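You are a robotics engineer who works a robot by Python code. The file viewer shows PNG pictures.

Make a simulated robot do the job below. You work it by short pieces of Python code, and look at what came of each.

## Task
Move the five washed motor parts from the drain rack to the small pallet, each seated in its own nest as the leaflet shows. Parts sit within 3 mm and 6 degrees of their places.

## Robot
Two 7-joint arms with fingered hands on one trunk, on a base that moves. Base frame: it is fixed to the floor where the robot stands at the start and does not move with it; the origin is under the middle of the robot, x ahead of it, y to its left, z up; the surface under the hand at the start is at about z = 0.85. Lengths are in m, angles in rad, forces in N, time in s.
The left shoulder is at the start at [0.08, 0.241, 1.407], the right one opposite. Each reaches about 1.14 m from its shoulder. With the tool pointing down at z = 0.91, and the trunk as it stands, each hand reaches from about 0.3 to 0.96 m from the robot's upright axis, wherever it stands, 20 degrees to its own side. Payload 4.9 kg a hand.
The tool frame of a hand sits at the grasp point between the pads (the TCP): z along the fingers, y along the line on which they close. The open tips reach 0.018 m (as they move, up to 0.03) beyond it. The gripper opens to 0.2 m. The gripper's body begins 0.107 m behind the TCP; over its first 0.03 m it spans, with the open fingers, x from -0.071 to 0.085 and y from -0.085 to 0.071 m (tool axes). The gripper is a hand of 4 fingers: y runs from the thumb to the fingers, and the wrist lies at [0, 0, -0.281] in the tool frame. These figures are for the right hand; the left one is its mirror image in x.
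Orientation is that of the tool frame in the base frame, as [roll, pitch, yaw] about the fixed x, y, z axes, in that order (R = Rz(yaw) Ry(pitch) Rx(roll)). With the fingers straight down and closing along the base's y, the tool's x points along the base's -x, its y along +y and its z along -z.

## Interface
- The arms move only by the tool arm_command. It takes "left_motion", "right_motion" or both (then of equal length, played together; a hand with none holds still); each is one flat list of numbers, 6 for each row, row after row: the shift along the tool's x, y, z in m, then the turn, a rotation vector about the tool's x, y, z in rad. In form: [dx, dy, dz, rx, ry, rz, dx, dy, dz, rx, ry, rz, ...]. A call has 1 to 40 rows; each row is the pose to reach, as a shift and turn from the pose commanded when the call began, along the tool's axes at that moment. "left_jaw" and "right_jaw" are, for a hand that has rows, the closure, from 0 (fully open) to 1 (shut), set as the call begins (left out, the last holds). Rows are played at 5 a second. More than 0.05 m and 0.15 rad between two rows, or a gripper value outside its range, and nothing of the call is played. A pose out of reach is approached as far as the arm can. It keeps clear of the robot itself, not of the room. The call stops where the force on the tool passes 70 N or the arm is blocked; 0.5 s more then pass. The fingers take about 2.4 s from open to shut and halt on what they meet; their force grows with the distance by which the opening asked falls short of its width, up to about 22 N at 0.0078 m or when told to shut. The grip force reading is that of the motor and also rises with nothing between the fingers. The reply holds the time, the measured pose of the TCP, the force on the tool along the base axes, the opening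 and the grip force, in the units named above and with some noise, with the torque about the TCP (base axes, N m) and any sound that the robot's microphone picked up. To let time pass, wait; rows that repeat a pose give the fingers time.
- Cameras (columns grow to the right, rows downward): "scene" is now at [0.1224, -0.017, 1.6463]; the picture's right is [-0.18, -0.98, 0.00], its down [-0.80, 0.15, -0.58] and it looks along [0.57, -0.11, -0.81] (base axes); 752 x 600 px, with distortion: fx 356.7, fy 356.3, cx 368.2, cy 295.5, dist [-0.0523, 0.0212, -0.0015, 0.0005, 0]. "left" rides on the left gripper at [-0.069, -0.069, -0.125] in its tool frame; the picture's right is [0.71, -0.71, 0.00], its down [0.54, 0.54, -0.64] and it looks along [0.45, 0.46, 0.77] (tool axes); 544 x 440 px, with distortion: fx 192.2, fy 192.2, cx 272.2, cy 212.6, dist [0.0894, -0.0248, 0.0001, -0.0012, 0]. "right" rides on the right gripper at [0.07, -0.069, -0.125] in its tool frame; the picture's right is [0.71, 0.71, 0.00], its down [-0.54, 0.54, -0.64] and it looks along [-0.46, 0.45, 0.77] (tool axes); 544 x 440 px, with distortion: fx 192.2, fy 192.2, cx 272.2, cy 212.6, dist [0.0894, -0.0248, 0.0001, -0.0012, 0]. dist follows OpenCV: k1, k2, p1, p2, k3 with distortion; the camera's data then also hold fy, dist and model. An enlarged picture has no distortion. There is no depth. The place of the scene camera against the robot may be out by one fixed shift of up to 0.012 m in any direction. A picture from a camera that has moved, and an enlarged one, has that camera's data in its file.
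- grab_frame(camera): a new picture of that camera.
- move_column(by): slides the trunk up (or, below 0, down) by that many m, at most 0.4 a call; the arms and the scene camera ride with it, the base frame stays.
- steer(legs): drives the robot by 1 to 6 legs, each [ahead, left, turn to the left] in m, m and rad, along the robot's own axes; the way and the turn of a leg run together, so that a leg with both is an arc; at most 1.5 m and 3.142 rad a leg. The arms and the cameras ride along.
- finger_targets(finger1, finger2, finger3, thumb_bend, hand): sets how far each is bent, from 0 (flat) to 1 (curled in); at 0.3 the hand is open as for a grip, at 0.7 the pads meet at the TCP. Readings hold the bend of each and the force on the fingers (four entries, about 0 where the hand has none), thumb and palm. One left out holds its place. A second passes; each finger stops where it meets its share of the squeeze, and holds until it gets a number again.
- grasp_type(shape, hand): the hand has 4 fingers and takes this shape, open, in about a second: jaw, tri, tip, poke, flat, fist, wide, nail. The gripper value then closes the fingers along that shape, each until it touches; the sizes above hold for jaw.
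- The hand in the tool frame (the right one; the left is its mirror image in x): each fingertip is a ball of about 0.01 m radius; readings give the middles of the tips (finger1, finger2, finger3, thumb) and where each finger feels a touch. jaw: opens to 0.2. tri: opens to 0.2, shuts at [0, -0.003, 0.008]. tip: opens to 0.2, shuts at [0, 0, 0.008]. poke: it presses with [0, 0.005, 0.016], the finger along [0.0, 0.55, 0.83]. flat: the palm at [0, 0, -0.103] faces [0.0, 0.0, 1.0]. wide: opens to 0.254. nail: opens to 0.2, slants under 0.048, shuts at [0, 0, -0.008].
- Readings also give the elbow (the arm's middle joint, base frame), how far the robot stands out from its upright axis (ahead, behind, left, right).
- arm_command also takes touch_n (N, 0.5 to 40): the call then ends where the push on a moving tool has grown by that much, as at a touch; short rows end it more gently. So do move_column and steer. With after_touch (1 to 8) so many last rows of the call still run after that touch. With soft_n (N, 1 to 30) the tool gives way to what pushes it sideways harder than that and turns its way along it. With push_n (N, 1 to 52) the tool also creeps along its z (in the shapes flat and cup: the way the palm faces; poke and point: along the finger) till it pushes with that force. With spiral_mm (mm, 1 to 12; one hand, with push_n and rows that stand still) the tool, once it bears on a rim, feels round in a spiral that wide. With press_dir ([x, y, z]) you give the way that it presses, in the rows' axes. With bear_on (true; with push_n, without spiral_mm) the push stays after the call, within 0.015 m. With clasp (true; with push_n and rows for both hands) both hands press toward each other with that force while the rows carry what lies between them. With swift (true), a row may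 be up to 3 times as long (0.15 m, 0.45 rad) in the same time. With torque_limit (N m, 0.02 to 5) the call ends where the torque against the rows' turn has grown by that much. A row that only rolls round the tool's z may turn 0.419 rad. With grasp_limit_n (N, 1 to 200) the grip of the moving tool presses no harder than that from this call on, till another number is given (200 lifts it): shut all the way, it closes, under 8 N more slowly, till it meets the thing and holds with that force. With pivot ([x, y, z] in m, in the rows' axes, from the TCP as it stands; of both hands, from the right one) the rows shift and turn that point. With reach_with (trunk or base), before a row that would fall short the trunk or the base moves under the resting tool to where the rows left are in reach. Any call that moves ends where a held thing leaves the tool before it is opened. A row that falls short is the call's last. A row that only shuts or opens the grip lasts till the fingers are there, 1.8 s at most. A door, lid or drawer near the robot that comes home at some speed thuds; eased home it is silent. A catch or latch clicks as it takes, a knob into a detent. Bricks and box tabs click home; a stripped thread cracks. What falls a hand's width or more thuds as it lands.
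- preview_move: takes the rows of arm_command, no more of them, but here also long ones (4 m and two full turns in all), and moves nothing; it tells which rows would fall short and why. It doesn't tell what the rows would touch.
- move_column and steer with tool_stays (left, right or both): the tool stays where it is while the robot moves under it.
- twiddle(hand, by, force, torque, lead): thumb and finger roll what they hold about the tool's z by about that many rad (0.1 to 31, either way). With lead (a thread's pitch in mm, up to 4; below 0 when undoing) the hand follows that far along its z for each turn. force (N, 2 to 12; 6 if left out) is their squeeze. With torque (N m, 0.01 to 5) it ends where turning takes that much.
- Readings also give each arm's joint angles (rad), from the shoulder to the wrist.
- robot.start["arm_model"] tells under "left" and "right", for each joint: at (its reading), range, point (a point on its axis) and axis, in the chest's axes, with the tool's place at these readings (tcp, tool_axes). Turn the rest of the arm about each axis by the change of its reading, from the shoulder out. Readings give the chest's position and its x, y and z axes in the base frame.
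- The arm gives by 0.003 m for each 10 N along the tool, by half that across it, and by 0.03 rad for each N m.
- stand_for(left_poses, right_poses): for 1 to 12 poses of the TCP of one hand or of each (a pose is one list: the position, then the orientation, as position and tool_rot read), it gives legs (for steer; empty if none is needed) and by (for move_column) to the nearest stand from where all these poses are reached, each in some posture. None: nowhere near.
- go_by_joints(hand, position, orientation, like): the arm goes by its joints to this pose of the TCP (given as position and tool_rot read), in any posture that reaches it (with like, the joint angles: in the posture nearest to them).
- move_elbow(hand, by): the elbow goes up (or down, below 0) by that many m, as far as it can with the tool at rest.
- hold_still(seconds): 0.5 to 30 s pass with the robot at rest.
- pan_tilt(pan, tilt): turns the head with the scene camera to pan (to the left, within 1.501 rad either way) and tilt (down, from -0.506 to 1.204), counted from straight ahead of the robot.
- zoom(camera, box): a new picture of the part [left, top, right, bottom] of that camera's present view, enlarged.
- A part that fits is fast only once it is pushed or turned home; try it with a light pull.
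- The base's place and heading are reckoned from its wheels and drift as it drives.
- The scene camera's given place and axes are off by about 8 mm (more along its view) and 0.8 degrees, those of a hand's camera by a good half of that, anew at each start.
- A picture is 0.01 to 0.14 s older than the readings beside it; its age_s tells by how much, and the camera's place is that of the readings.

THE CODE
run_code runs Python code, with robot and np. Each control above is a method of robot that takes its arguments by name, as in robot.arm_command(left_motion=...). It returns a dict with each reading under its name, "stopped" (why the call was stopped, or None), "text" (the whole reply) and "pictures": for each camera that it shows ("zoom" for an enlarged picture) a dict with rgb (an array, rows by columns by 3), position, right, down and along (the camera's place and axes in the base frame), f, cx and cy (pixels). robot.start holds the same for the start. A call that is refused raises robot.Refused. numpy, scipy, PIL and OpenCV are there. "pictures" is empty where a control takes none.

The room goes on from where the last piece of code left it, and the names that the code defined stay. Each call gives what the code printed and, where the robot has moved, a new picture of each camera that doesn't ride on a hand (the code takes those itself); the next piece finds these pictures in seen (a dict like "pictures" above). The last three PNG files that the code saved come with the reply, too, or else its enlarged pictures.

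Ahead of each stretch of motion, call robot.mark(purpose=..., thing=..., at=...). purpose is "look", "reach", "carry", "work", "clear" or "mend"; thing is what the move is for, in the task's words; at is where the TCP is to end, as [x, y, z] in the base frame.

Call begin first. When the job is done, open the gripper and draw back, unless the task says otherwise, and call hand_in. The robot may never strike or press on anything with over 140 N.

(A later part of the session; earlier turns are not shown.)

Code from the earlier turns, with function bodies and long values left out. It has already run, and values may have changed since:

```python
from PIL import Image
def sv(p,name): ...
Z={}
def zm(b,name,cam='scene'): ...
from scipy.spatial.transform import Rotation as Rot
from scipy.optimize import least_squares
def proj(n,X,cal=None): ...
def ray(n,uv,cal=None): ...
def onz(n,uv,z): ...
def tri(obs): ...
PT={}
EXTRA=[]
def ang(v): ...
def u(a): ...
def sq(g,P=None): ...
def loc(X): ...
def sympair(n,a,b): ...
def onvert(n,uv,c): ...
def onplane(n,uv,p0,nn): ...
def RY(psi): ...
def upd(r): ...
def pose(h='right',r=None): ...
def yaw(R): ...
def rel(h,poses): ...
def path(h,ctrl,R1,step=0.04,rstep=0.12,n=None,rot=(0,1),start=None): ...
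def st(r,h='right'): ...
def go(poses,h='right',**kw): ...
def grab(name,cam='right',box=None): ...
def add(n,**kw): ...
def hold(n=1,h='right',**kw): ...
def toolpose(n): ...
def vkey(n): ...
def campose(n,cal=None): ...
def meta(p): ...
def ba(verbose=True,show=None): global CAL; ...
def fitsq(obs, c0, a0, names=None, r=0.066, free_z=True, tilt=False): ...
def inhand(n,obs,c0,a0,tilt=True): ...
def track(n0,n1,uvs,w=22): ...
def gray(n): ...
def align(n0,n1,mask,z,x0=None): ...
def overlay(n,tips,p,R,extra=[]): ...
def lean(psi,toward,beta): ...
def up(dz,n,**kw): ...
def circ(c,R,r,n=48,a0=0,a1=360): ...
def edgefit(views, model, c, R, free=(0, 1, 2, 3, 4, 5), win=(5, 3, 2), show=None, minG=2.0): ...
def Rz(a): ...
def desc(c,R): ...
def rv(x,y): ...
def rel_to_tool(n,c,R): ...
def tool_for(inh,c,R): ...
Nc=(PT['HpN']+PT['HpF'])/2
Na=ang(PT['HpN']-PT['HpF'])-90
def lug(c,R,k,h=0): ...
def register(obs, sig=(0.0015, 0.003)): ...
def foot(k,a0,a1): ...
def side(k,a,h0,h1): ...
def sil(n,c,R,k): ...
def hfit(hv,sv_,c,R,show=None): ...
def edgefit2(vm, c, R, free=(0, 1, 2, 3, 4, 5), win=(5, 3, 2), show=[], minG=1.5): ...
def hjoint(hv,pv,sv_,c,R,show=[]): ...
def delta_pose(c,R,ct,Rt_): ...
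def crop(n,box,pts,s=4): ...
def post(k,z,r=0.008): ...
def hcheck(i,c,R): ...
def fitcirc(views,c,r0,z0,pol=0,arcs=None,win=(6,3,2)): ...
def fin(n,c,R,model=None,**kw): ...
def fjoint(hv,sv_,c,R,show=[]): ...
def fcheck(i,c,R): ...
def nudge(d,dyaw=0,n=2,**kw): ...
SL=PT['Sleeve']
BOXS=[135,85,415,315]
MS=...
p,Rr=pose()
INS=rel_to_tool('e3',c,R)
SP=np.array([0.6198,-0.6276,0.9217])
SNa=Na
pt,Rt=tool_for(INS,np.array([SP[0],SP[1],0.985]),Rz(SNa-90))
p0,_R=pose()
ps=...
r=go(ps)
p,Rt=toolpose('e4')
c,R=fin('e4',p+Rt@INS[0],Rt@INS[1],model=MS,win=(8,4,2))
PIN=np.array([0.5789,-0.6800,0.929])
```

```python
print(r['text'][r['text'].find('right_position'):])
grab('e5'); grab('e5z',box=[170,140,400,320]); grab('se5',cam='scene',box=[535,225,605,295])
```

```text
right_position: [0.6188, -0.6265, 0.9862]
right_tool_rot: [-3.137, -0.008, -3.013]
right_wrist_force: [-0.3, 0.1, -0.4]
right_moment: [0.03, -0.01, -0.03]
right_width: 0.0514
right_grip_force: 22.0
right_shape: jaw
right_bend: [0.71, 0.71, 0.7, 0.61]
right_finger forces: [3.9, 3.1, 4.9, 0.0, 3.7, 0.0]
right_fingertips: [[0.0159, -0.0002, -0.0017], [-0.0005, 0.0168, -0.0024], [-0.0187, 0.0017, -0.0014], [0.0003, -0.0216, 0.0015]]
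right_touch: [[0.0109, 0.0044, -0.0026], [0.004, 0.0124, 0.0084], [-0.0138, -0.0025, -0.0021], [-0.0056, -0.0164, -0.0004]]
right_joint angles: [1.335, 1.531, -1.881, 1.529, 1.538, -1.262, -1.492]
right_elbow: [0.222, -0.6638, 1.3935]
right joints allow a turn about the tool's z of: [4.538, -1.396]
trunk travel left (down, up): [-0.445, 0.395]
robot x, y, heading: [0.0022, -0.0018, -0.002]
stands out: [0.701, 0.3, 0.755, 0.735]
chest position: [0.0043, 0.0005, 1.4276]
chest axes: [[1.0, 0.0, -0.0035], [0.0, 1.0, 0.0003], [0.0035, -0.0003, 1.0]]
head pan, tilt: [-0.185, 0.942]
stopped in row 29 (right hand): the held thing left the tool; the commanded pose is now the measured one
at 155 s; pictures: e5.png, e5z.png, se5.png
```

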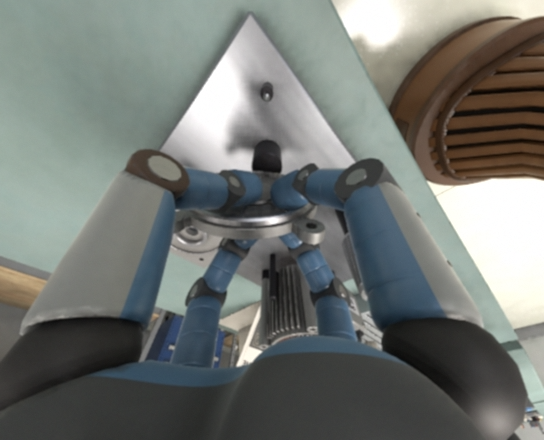

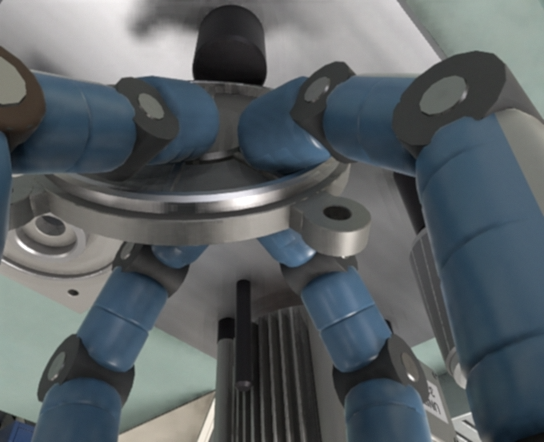

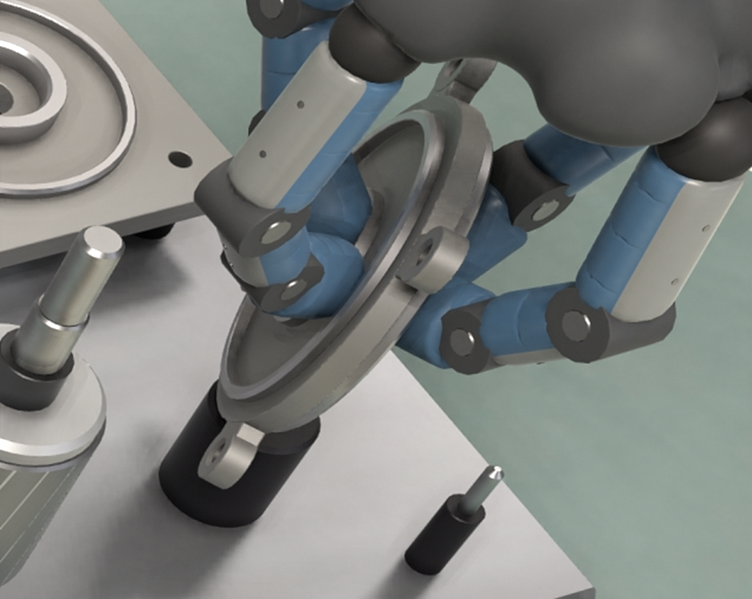

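```python
add('e4p',ShPin=(279,234)); add('se4',ShPin=(503,440.5),FpN=(71.5,236),FpF=(140,46.5))
PT['ShPin']=PIN; PT['ShPost']=SP
EXTRA.append(lambda P:[(np.linalg.norm((P['ShPin']-P['ShPost'])[:2])-0.066)/0.0003,(ang(P['ShPost']-P['ShPin'])-(ang(P['HpN']-P['HpF'])-90))/0.3])
ba(show=['ShPin','ShPost','Sleeve','PPin'])
nrm=u(232); xx=u(142); R_=np.c_[xx,np.cross(nrm,xx),nrm]; print(np.linalg.det(R_),R_[:,1])
def fitpose(obs,c0,R0_):
    def ap(x): return c0+x[:3],Rot.from_rotvec(x[3:]).as_matrix()@R0_
    def f(x):
        c,R=ap(x); return np.concatenate([(proj(n,c+R@P)[0]-uv)/Z[n]['f']*np.linalg.norm(c-campose(n)[0])*1000 for n,P,uv in obs])
    s=least_squares(f,np.zeros(6),x_scale=0.001); print(np.round(s.fun,1)); return ap(s.x)
sg=np.sign(R_[2,1])
P=lambda a,h: 0.066*u(a*sg)+[0,0,-h]
c,R=fitpose([('e5z',P(45,0),(337,213)),('se5',P(45,0.008),(425,252)),('se5',P(-45,0.008),(218,455)),('se5',P(135,0.008),(459,72))],np.array([0.618,-0.628,0.985]),R_)
print(c,R); p,Rt=toolpose('e5z'); print('in tool',Rt.T@(c-p),Rt.T@R)
pts=[(circ(c,R,0.0555,90)[0],(255,0,0)),(circ(c-0.008*R[:,2],R,0.0555,90)[0],(0,255,0))]+[(circ(c+R@P(a,0),R,0.0085,20)[0],(255,255,0)) for a in (45,135,225,315)]
Image.fromarray(crop('e5z',(0,0,544,442),pts,2)).save('a.png'); Image.fromarray(crop('se5',(130,0,600,599),pts,2)).save('b.png')
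print('lowest rim',circ(c,R,0.0555,360)[0][:,2].min(),[c+R@P(a,0.004) for a in (45,135,225,315)])
```

```text
cost 45.85395154184798
scene [ 0.0004  0.001   0.0139 -0.0049  0.0001  0.0038]
left [-0.0012  0.0005  0.0112  0.0005 -0.0014  0.0005]
right [ 0.0018  0.002   0.0003  0.0031  0.0022 -0.0079]
RodL [ 0.7207 -0.315   0.9608] sd [0.7 0.6 2.2] {'s_p1': [0.2, -0.7]}
FsFL [ 0.8166 -0.5591  0.8959] sd [0.9 0.7 2.2] {'r_p3': [-1.8, 1.5]}
FpN [ 0.724  -0.5706  0.9132] sd [0.9 0.7 2.2] {'r_p3': [0.8, -0.6]}
Sleeve [ 0.5795 -0.4887  0.932 ] sd [0.8 0.7 2.3] {}
PPin [ 0.5657 -0.3693  0.9172] sd [0.8 0.7 2.3] {}
Pul [ 0.735  -0.1243  0.9273] sd [0.9 0.6 2.4] {'r_h': [0.1, -0.9]}
Sright [0.6872 0.0752 0.9367] sd [0.7 0.6 2.3] {'r_h': [0.5, 1.3]}
HsFL [ 0.7698 -0.3381  0.896 ] sd [0.7 0.6 2.2] {'r_p1': [0.0, 0.7]}
ShPost [ 0.6204 -0.6282  0.9187] sd [0.8 0.7 2.2] {}
ShPin [ 0.5801 -0.6808  0.9252] sd [0.8 0.7 2.2] {}
1.0 [-0.  0. -1.]
[ 0.1 -0.1 -0.  -0.2 -0.   0.1  0.  -0. ]
[ 0.6268 -0.6381  0.9718] [[-0.7751  0.0286 -0.6311]
 [ 0.6215  0.2142 -0.7536]
 [ 0.1136 -0.9764 -0.1838]]
in tool [-0.0077 -0.0108  0.015 ] [[ 0.6903 -0.0623  0.7208]
 [ 0.7149  0.2118 -0.6663]
 [-0.1112  0.9753  0.1908]]
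lowest rim 0.9172798051556207 [array([ 0.5918, -0.6161,  1.0234]), array([ 0.6641, -0.6741,  1.0128]), array([ 0.6668, -0.6541,  0.9217]), array([ 0.5945, -0.5961,  0.9323])]
at 155 s; pictures: a.png, b.png
```

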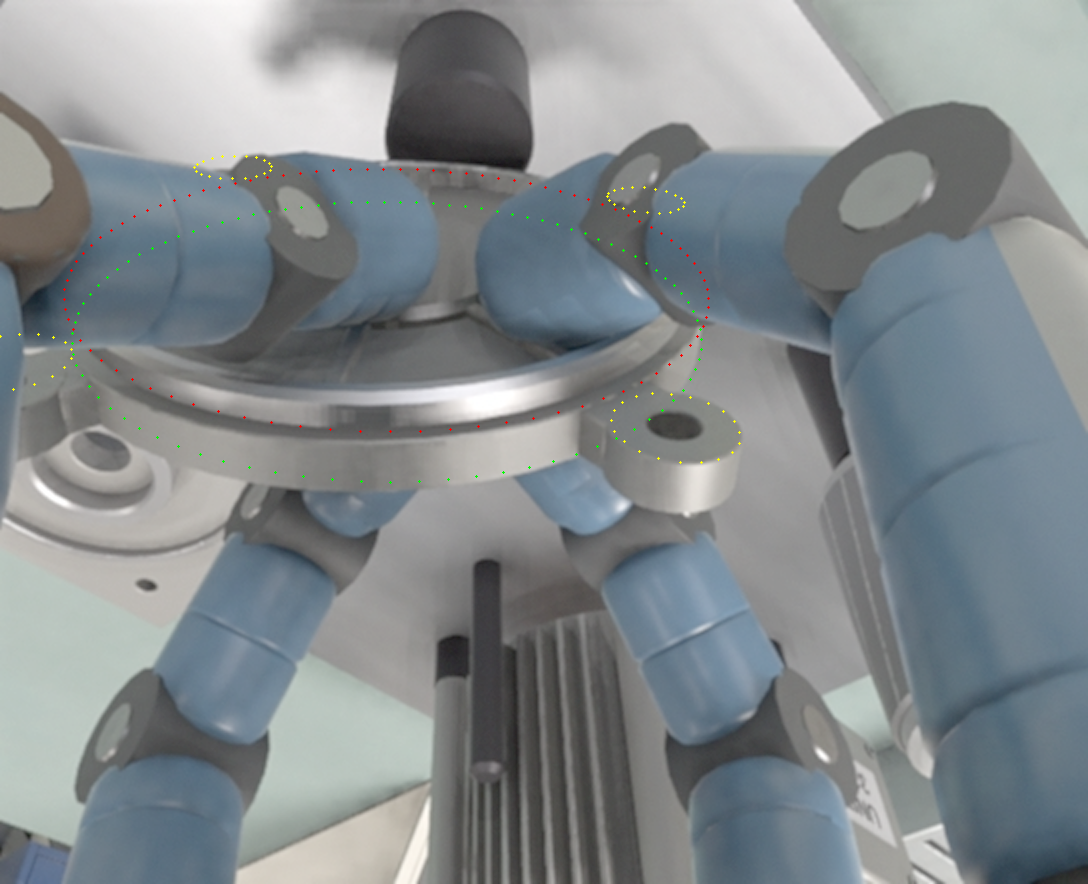

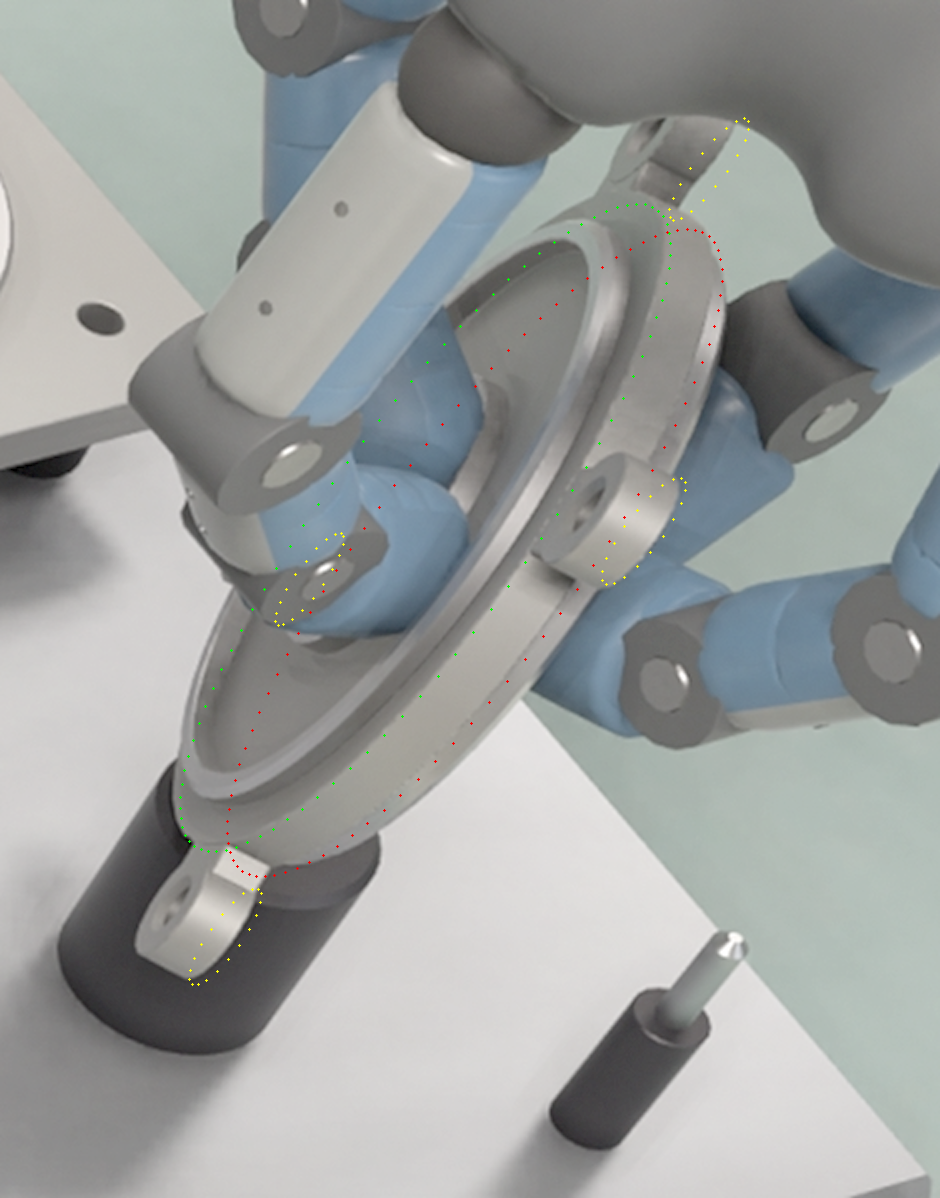

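```python
robot.mark(purpose='mend',thing='end shield',at=[0.56,-0.03,0.94])
cE,RE=c.copy(),R.copy()
r=hold(3,right_jaw=1.0); print(r['right_fingertips'],r.get('right_touch'),r['right_bend'])
grab('e6z',box=[170,140,400,320]); grab('se6',cam='scene',box=[535,225,605,295])
```

```text
t=156.7 stop=None p=[ 0.6189 -0.6281  0.9857] yaw=7.37 tilt=0.37 F=[0.6, 1.3, 2.0] M=[0.08, -0.08, 0.05] w=0.0433 grip=22.0 ff=[9.5, 8.6, 11.3, 0.0, 9.3, 0.0]
[[0.0157, -0.001, -0.0012], [-0.0017, 0.0166, -0.0017], [-0.0181, 0.0027, 0.0004], [-0.0003, -0.0186, 0.0018]] [[0.0095, 0.0028, -0.0022], [0.0031, 0.0109, 0.0094], [-0.0132, -0.0009, -0.0012], [-0.005, -0.0137, 0.001]] [0.71, 0.71, 0.7, 0.63]
at 157 s; pictures: scene, e6z.png, se6.png
```

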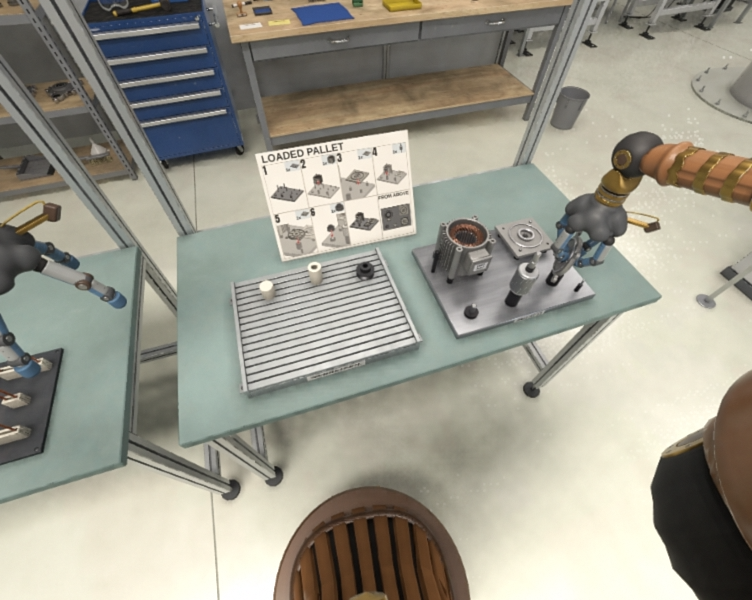

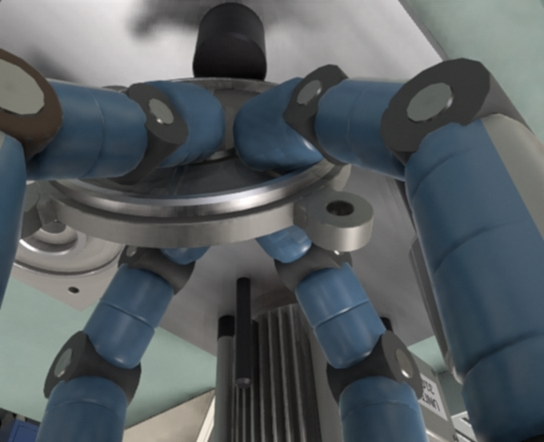

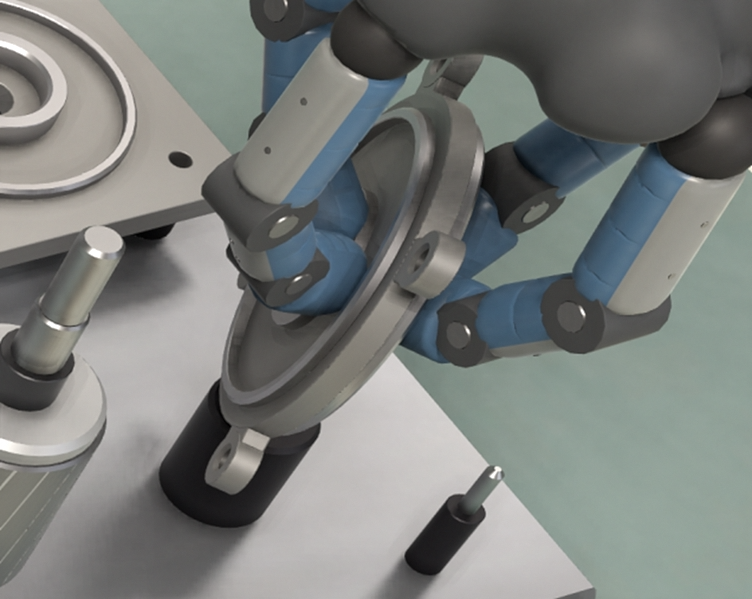

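```python
EU={0:(340,207)}
r=up(0.008,4); print(r['right_fingertips'],r.get('right_touch'))
grab('e7z',box=[170,140,400,320]); grab('se7',cam='scene',box=[535,225,605,295]); print(track('e6z','e7z',EU,18))
for toward in [120,150,180,210,270]:
    for yy in [0.0]:
        Rl=lean(toward-45,toward,62)
        rr=robot.preview_move(right_motion=rel('right',[((0.66,-0.45,1.16),RY(7)),((0.6,-0.1,1.1),RY((toward-45+7)/2 if toward<260 else -64)),((0.58,yy,1.05),RY(toward-45)),((0.58,yy,1.0),lean(toward-45,toward,30)),((0.58,yy,0.94),Rl)]))
        print(toward,rr['text'].split('\n')[0])
```

```text
t=157.8 stop=None p=[ 0.6189 -0.6286  0.993 ] yaw=7.31 tilt=0.47 F=[-0.5, -0.1, -3.0] M=[0.03, 0.05, 0.0] w=0.0428 grip=21.8 ff=[10.2, 8.3, 13.5, 0.0, 11.6, 0.1]
[[0.0138, -0.0001, -0.0007], [-0.0023, 0.0165, -0.0003], [-0.0184, 0.0021, 0.0005], [-0.0003, -0.0186, 0.0018]] [[0.0083, 0.0051, 0.0], [0.0028, 0.0105, 0.0026], [-0.0144, -0.0026, 0.0017], [-0.0045, -0.0142, 0.0016]]
{0: (331.8, 230.7)}
120 every row is in reach
150 every row is in reach
180 every row is in reach
210 every row is in reach
270 every row is in reach
at 158 s; pictures: scene, e7z.png, se7.png
```

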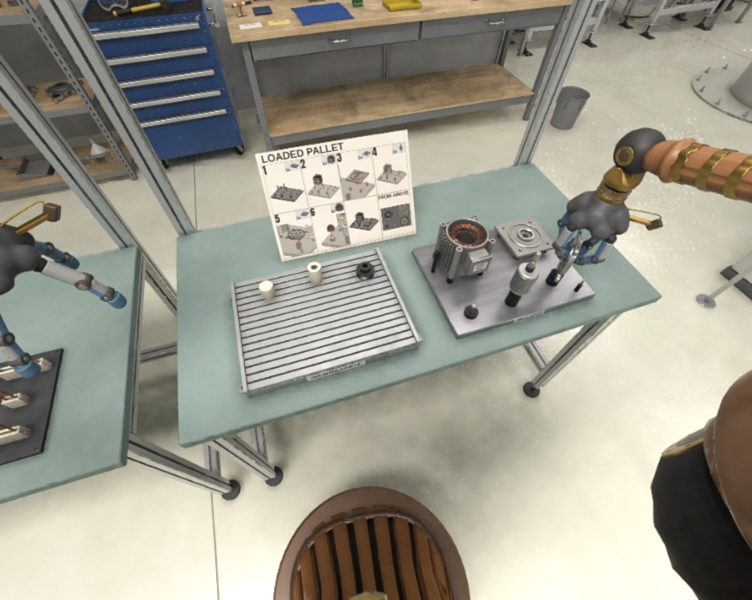

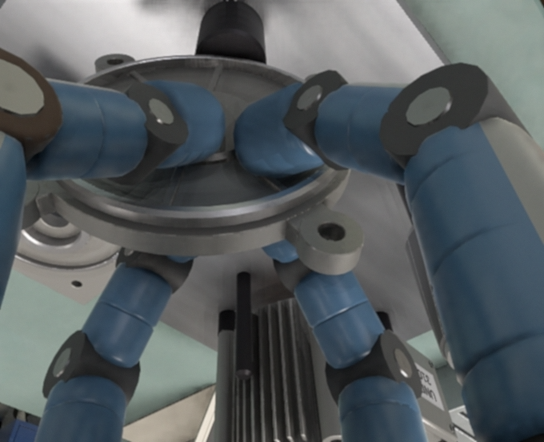

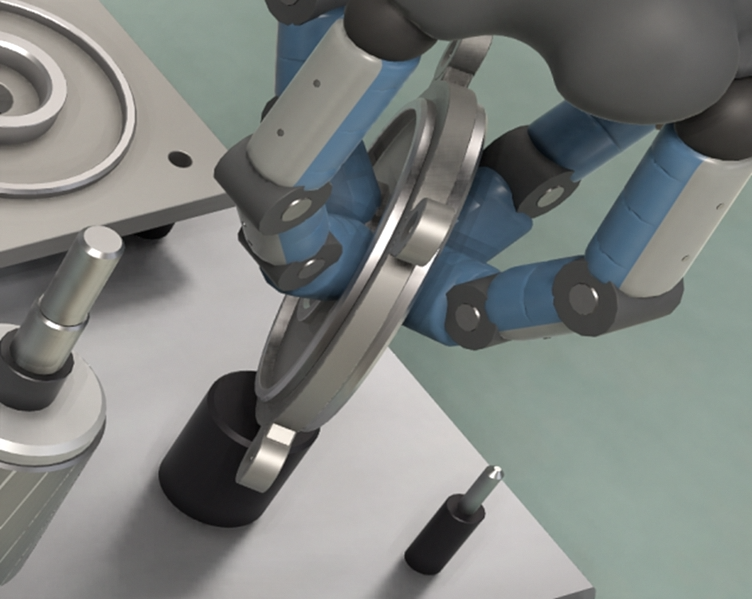

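```python
c,R=fitpose([('e7z',P(45,0),(331.5,232)),('e7z',P(225,0),(116,61)),('se7',P(45,0.008),(408,234)),('se7',P(-45,0.008),(253,458)),('se7',P(135,0.008),(451,53))],cE,RE)
p,Rt=toolpose('e7z'); INE=(Rt.T@(c-p),Rt.T@R); print(c,'in tool',*INE)
r=up(0.008,8); print(r['right_fingertips'],r.get('right_touch'))
grab('e8z',box=[170,140,400,320]); print(track('e7z','e8z',{0:(331.5,232),1:(200,225),2:(116,61)},16))
```

```text
[ 1.2 -1.1 -0.3 -0.7 -0.1 -1.5 -0.3 -0.2 -0.5 -0.2]
[ 0.626  -0.64    0.9773] in tool [-0.0061 -0.013   0.0163] [[ 0.677   0.0591  0.7336]
 [ 0.7276  0.0968 -0.6792]
 [-0.1112  0.9935  0.0226]]
t=160.5 stop=None p=[ 0.6172 -0.6284  0.9997] yaw=7.31 tilt=0.47 F=[-0.5, 0.2, -3.7] M=[0.06, 0.01, 0.02] w=0.0428 grip=22.1 ff=[11.6, 9.4, 15.7, 0.1, 13.8, 0.0]
[[0.0138, -0.0001, -0.0007], [-0.0023, 0.0165, -0.0003], [-0.0184, 0.0021, 0.0005], [-0.0001, -0.0199, 0.0019]] [[0.0091, 0.0047, 0.0008], [0.0026, 0.0113, 0.0043], [-0.0136, -0.0031, 0.0006], [-0.0045, -0.0156, 0.002]]
{0: (331.9, 231.1), 1: (203.6, 223.2), 2: (115.5, 59.9)}
at 160 s; pictures: scene, e8z.png
```

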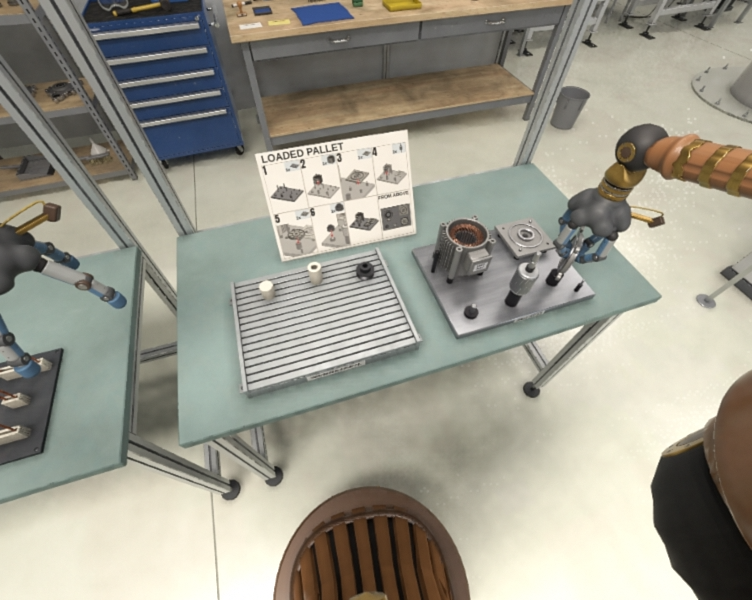

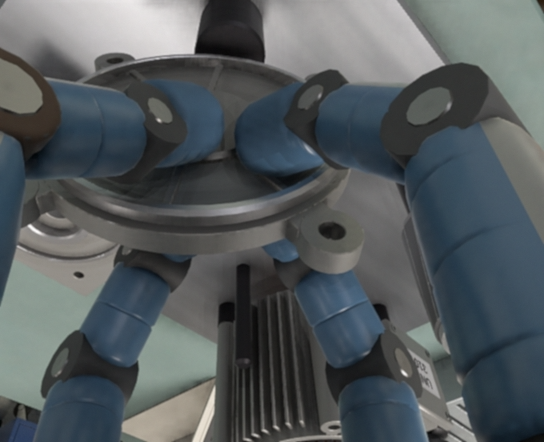

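```python
TW=135; Rl=lean(TW-45,TW,60); RACK=0.8906
def lowest(pp,Rt):
    c=pp+Rt@(INE[0]+[0,0,0.006]); R=Rt@INE[1]
    pts=np.concatenate([circ(c-0.008*R[:,2],R,0.0555,90)[0]]+[circ(c+R@P(a,0.008),R,0.0085,12)[0] for a in (45,135,225,315)])
    return pts[pts[:,2].argmin()],c,R
tgt=np.array([0.575,-0.02,0.95]); lo,c,R=lowest(tgt,Rl); print(lo,c,np.degrees(np.arccos(R[2,2])))
tgt[2]+=RACK+0.012-lo[2]; print(tgt)
p0,_R=pose()
ps=path('right',[(p0[0]+0.01,p0[1],1.115),(0.715,-0.52,1.125),(0.70,-0.28,1.12),(0.585,-0.04,1.06),tgt],Rl,step=0.036,rstep=0.125,rot=(0.3,0.97))
print(len(ps),robot.preview_move(right_motion=rel('right',ps))['text'])
print(np.round([np.r_[p,lowest(p,R)[0][2],np.linalg.norm(lowest(p,R)[1][:2]-SL[:2]),np.linalg.norm(lowest(p,R)[1][:2]-Nc[:2])] for p,R in ps],3)[::2])
```

```text
[ 0.6625 -0.031   0.9063] [ 0.5999 -0.0258  0.943 ] 31.363642974522115
[ 0.575  -0.02    0.9463]
33 every row is in reach
right fingertips at the last pose, as now bent (base frame): [[0.571, -0.028, 0.955], [0.564, -0.021, 0.935], [0.579, -0.005, 0.933], [0.592, -0.014, 0.958]]
[[ 0.618 -0.628  1.004  0.922  0.159  0.271]
 [ 0.62  -0.628  1.024  0.942  0.159  0.27 ]
 [ 0.626 -0.624  1.059  0.976  0.157  0.263]
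 [ 0.644 -0.606  1.102  1.02   0.149  0.241]
 [ 0.68  -0.561  1.121  1.039  0.138  0.188]
 [ 0.702 -0.503  1.123  1.041  0.134  0.126]
 [ 0.709 -0.44   1.123  1.043  0.143  0.064]
 [ 0.706 -0.378  1.122  1.046  0.168  0.012]
 [ 0.696 -0.316  1.117  1.042  0.205  0.063]
 [ 0.68  -0.255  1.11   1.036  0.248  0.124]
 [ 0.659 -0.197  1.099  1.03   0.295  0.186]
 [ 0.634 -0.142  1.085  1.023  0.344  0.248]
 [ 0.609 -0.09   1.06   1.006  0.393  0.306]
 [ 0.59  -0.051  1.022  0.975  0.432  0.351]
 [ 0.58  -0.031  0.985  0.941  0.452  0.374]
 [ 0.576 -0.023  0.959  0.915  0.461  0.383]
 [ 0.575 -0.02   0.946  0.903  0.463  0.386]]
at 160 s; pictures: scene
```

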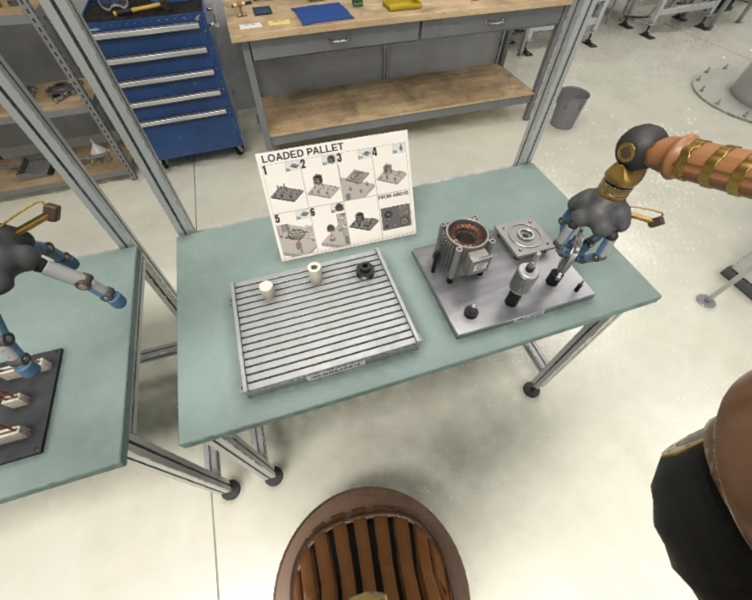

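```python
r=go(ps); print(r['right_fingertips'],r['right_joint angles'])
grab('e9z',box=[170,140,400,320]); grab('se9',cam='scene',box=[270,260,395,360]); print(track('e7z','e9z',{0:(331.5,232),2:(116,61)},16))
```

```text
t=168.3 stop=None p=[ 0.5767 -0.0184  0.947 ] yaw=81.13 tilt=60.12 F=[0.3, 0.0, -3.0] M=[0.0, 0.03, 0.03] w=0.0425 grip=21.4 ff=[14.2, 12.9, 18.8, 0.0, 15.3, 0.0]
[[0.0149, -0.0007, 0.0003], [-0.0005, 0.0168, -0.0005], [-0.0198, 0.0009, 0.0017], [-0.0001, -0.0199, 0.0019]] [-0.185, 1.518, -2.34, 1.778, 1.059, -1.862, -0.995]
{0: (333.6, 227.0), 2: (137.4, 65.7)}
at 168 s; pictures: scene, e9z.png, se9.png
```

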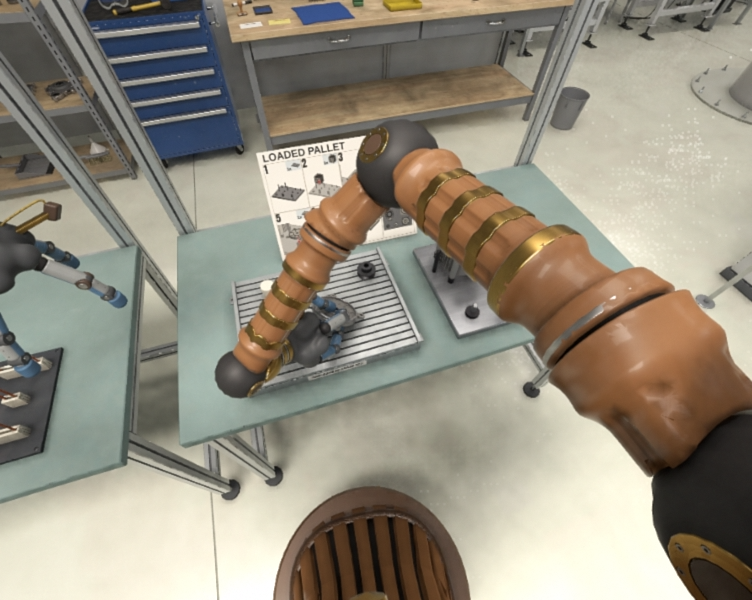

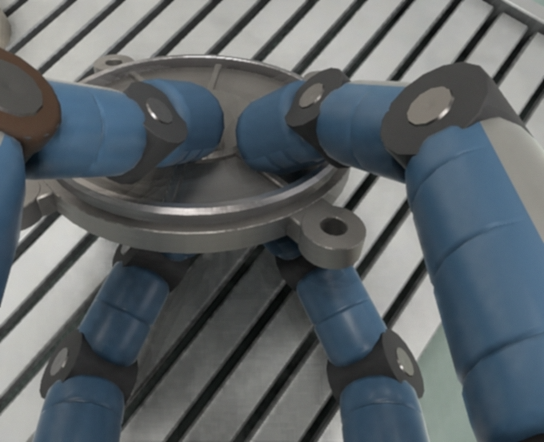

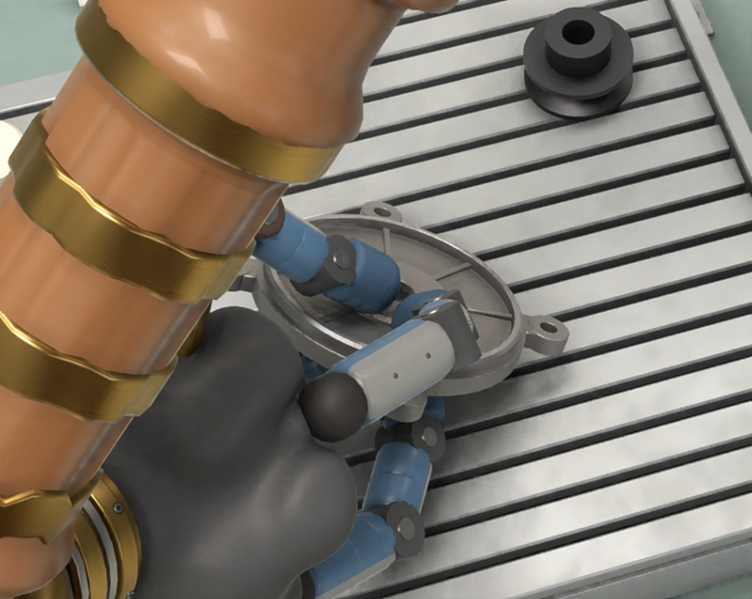

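```python
p,Rr=pose()
r=go([(p+[0,0,-dz],Rr) for dz in np.arange(0.003,0.022,0.003)],touch_n=2.5); print(r['right_fingertips'])
p,Rr=pose(); print('tips z',[round((p+Rr@np.array(t))[2],4) for t in r['right_fingertips']])
r=go([(p+[0,0,dz],Rr) for dz in (0.0,0.001,0.002,0.003,0.004)],right_jaw=0.72); p,Rr=pose(); print(r['right_fingertips'],r.get('right_touch'),'tips z',[round((p+Rr@np.array(t))[2],4) for t in r['right_fingertips']])
grab('e10'); grab('se10',cam='scene',box=[270,260,395,360])
```

```text
t=170.2 stop=stopped in row 7 (right hand): the force on the tool changed by as much as was asked; the commanded pose now lies on the row's line, as far along as the tool got p=[ 0.5746 -0.0179  0.9306] yaw=81.01 tilt=60.28 F=[-0.3, -0.2, -2.0] M=[-0.01, -0.05, 0.03] w=0.0429 grip=21.8 ff=[13.5, 13.5, 17.7, 0.0, 16.3, 0.1]
[[0.0149, -0.0007, 0.0003], [-0.0005, 0.0168, -0.0005], [-0.0198, 0.0009, 0.0017], [-0.0001, -0.0199, 0.0019]]
tips z [np.float64(0.9401), np.float64(0.9202), np.float64(0.917), np.float64(0.9418)]
t=172.5 stop=None p=[ 0.5752 -0.0187  0.9357] yaw=81.03 tilt=60.12 F=[-0.2, 0.5, -2.2] M=[0.0, -0.01, 0.01] w=0.0574 grip=0.1 ff=[0.0, 1.2, 0.4, 0.0, 0.0, 0.0]
[[0.0373, 0.0001, 0.008], [-0.001, 0.0405, 0.0082], [-0.0407, 0.0004, 0.0094], [0.0003, -0.038, 0.0088]] [None, [0.0055, 0.0351, 0.0069], [-0.0367, -0.0061, 0.0059], None] tips z [np.float64(0.9546), np.float64(0.9063), np.float64(0.9057), np.float64(0.9547)]
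at 173 s; pictures: scene, e10.png, se10.png
```

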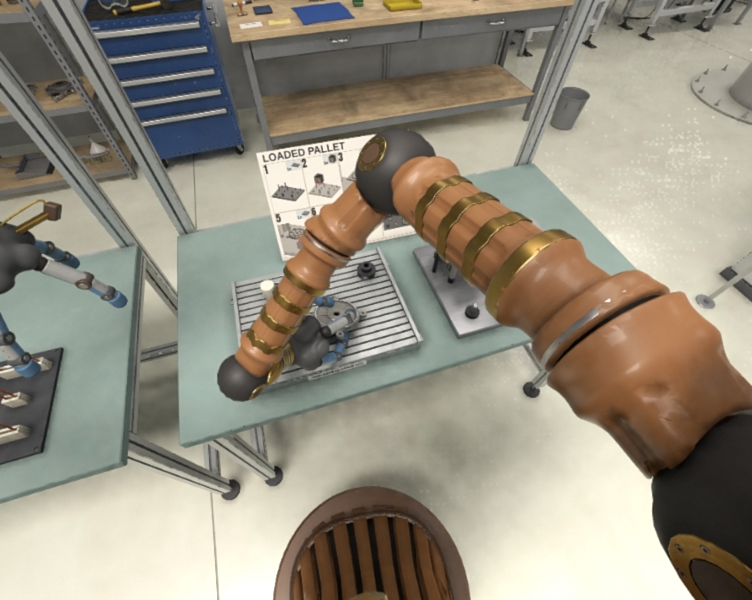

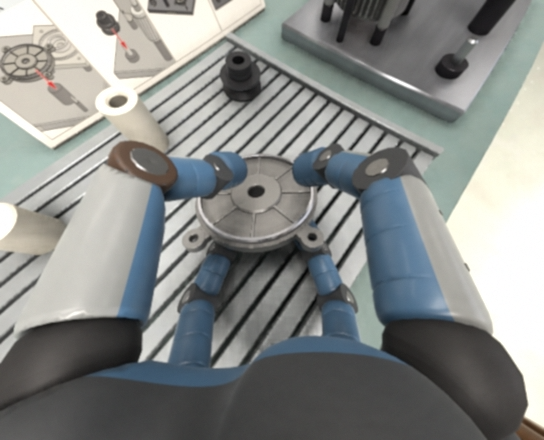

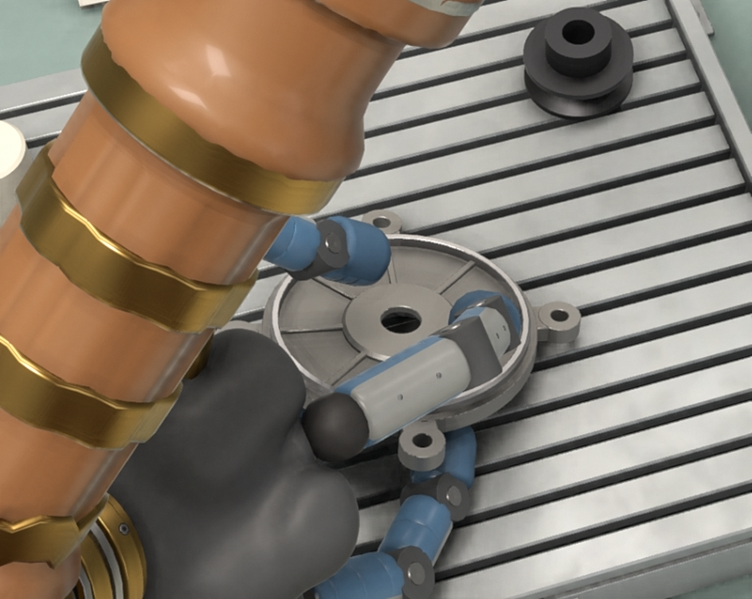

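```python
def sfit(n,obs,c0,a0):
    f=fitsq([(n,k,uv) for k,uv in obs.items()],c0,a0,tilt=True); print(f); return f
p,Rr=pose()
r=go(path('right',[p+0.055*u(TW)],Rr,step=0.006)); print(r.get('right_touch'))
grab('e11'); grab('se11',cam='scene',box=[270,260,395,360])
```

```text
t=175.5 stop=None p=[0.5379 0.02   0.9342] yaw=80.97 tilt=60.14 F=[1.3, -0.3, -1.6] M=[-0.01, -0.01, 0.01] w=0.0567 grip=0.1 ff=[0.0, 0.5, 0.8, 0.1, 0.0, 0.0]
[None, [0.006, 0.033, 0.0047], [-0.0386, -0.0057, 0.0015], None]
at 176 s; pictures: scene, e11.png, se11.png
```

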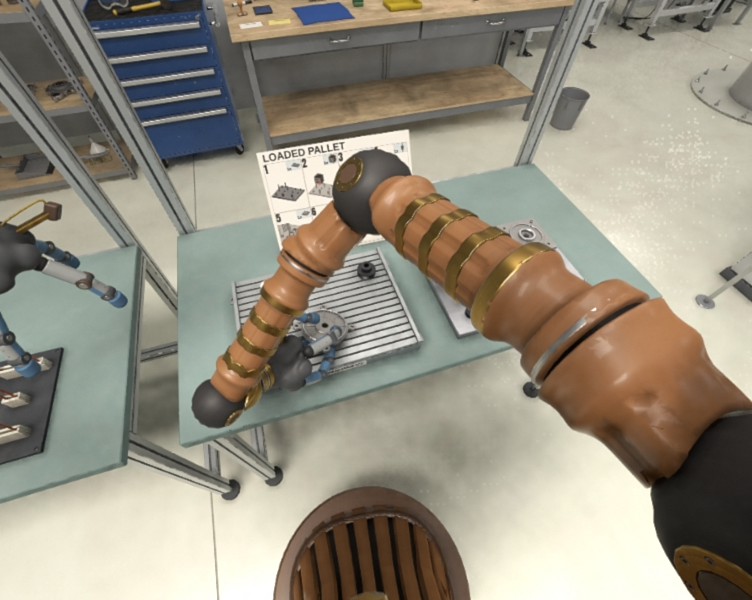

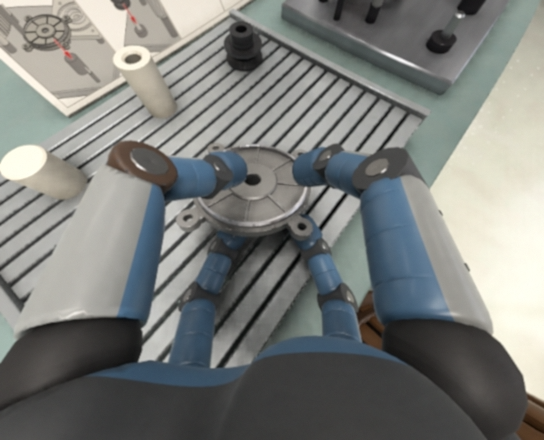

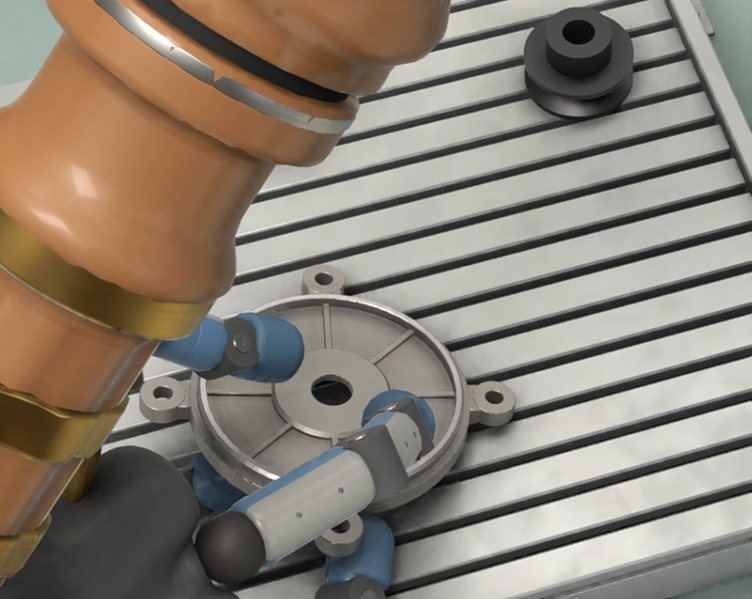

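```python
p,Rr=pose()
r=go([(p+[0,0,dz],Rr) for dz in (0.008,0.014,0.020,0.025,0.029,0.032,0.033)],right_jaw=0.18); p,Rr=pose(); print(r['right_fingertips'],r.get('right_touch'),'tips z',[round((p+Rr@np.array(t))[2],4) for t in r['right_fingertips']])
grab('e12'); grab('se12',cam='scene',box=[260,270,385,370])
```

```text
t=177.5 stop=None p=[0.5368 0.0213 0.9681] yaw=81.12 tilt=60.00 F=[-0.5, 0.1, -0.6] M=[0.08, -0.01, 0.03] w=0.168 grip=0.1 ff=[0.0, 0.0, 0.9, 0.0, 0.0, 0.0]
[[0.0912, -0.0004, 0.0077], [0.0001, 0.0914, 0.008], [-0.0996, 0.0017, 0.0078], [0.0, -0.0922, 0.0079]] [None, None, [-0.0936, 0.0038, 0.014], None] tips z [np.float64(1.0204), np.float64(0.9083), np.float64(0.9021), np.float64(1.0205)]
at 178 s; pictures: scene, e12.png, se12.png
```

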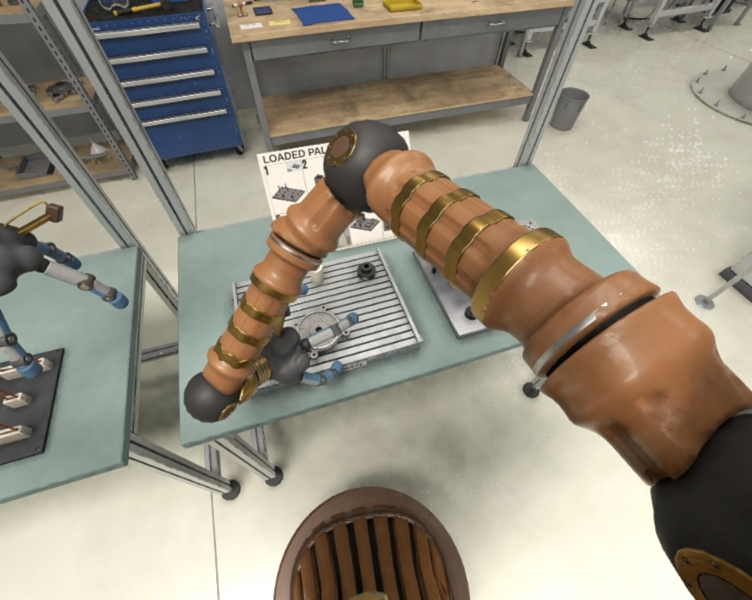

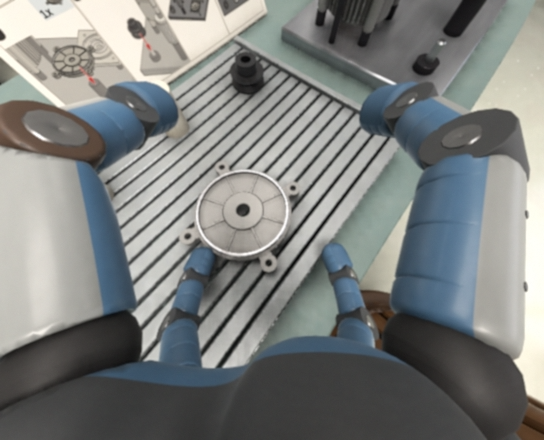

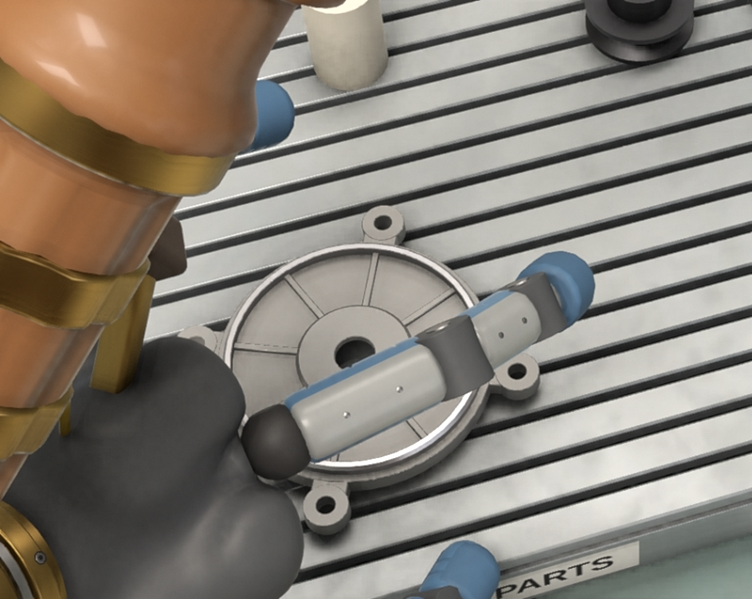

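```python
grab('e12z',box=[170,150,320,285])
f=sfit('se12',{0:(383.5,222.5),3:(517,372),2:(326,505)},np.array([0.54,0.04,0.91]),-20)
c,R=edgefit2({'se12':(MS,1),'e12z':(MS,1)},f[0],rv(*f[2])@Rz(f[1]),win=(10,6,3,2),show=['e12z'])
p,Rr=pose(); print('finger3 tip',p+Rr@np.array(r['right_fingertips'][2]),'touch',p+Rr@np.array(r['right_touch'][2]), np.linalg.norm((p+Rr@np.array(r['right_touch'][2])-c)[:2]))
```

```text
(array([0.5756, 0.0227, 0.9053]), np.float64(-16.376709484571027), array([ 0.2817, -0.3884]), array([ 0.,  0.,  0., -0., -0.,  0.]))
c=[0.5766 0.023  0.904 ] a=-16.32 tilt=[ 0.3777 -0.8233] [('se12', 172, 0.61), ('e12z', 50, 0.75)]
finger3 tip [0.5649 0.0908 0.9021] touch [0.5657 0.082  0.9014] 0.06001419868131598
at 178 s; pictures: e12z.png, fit_e12z.png
```

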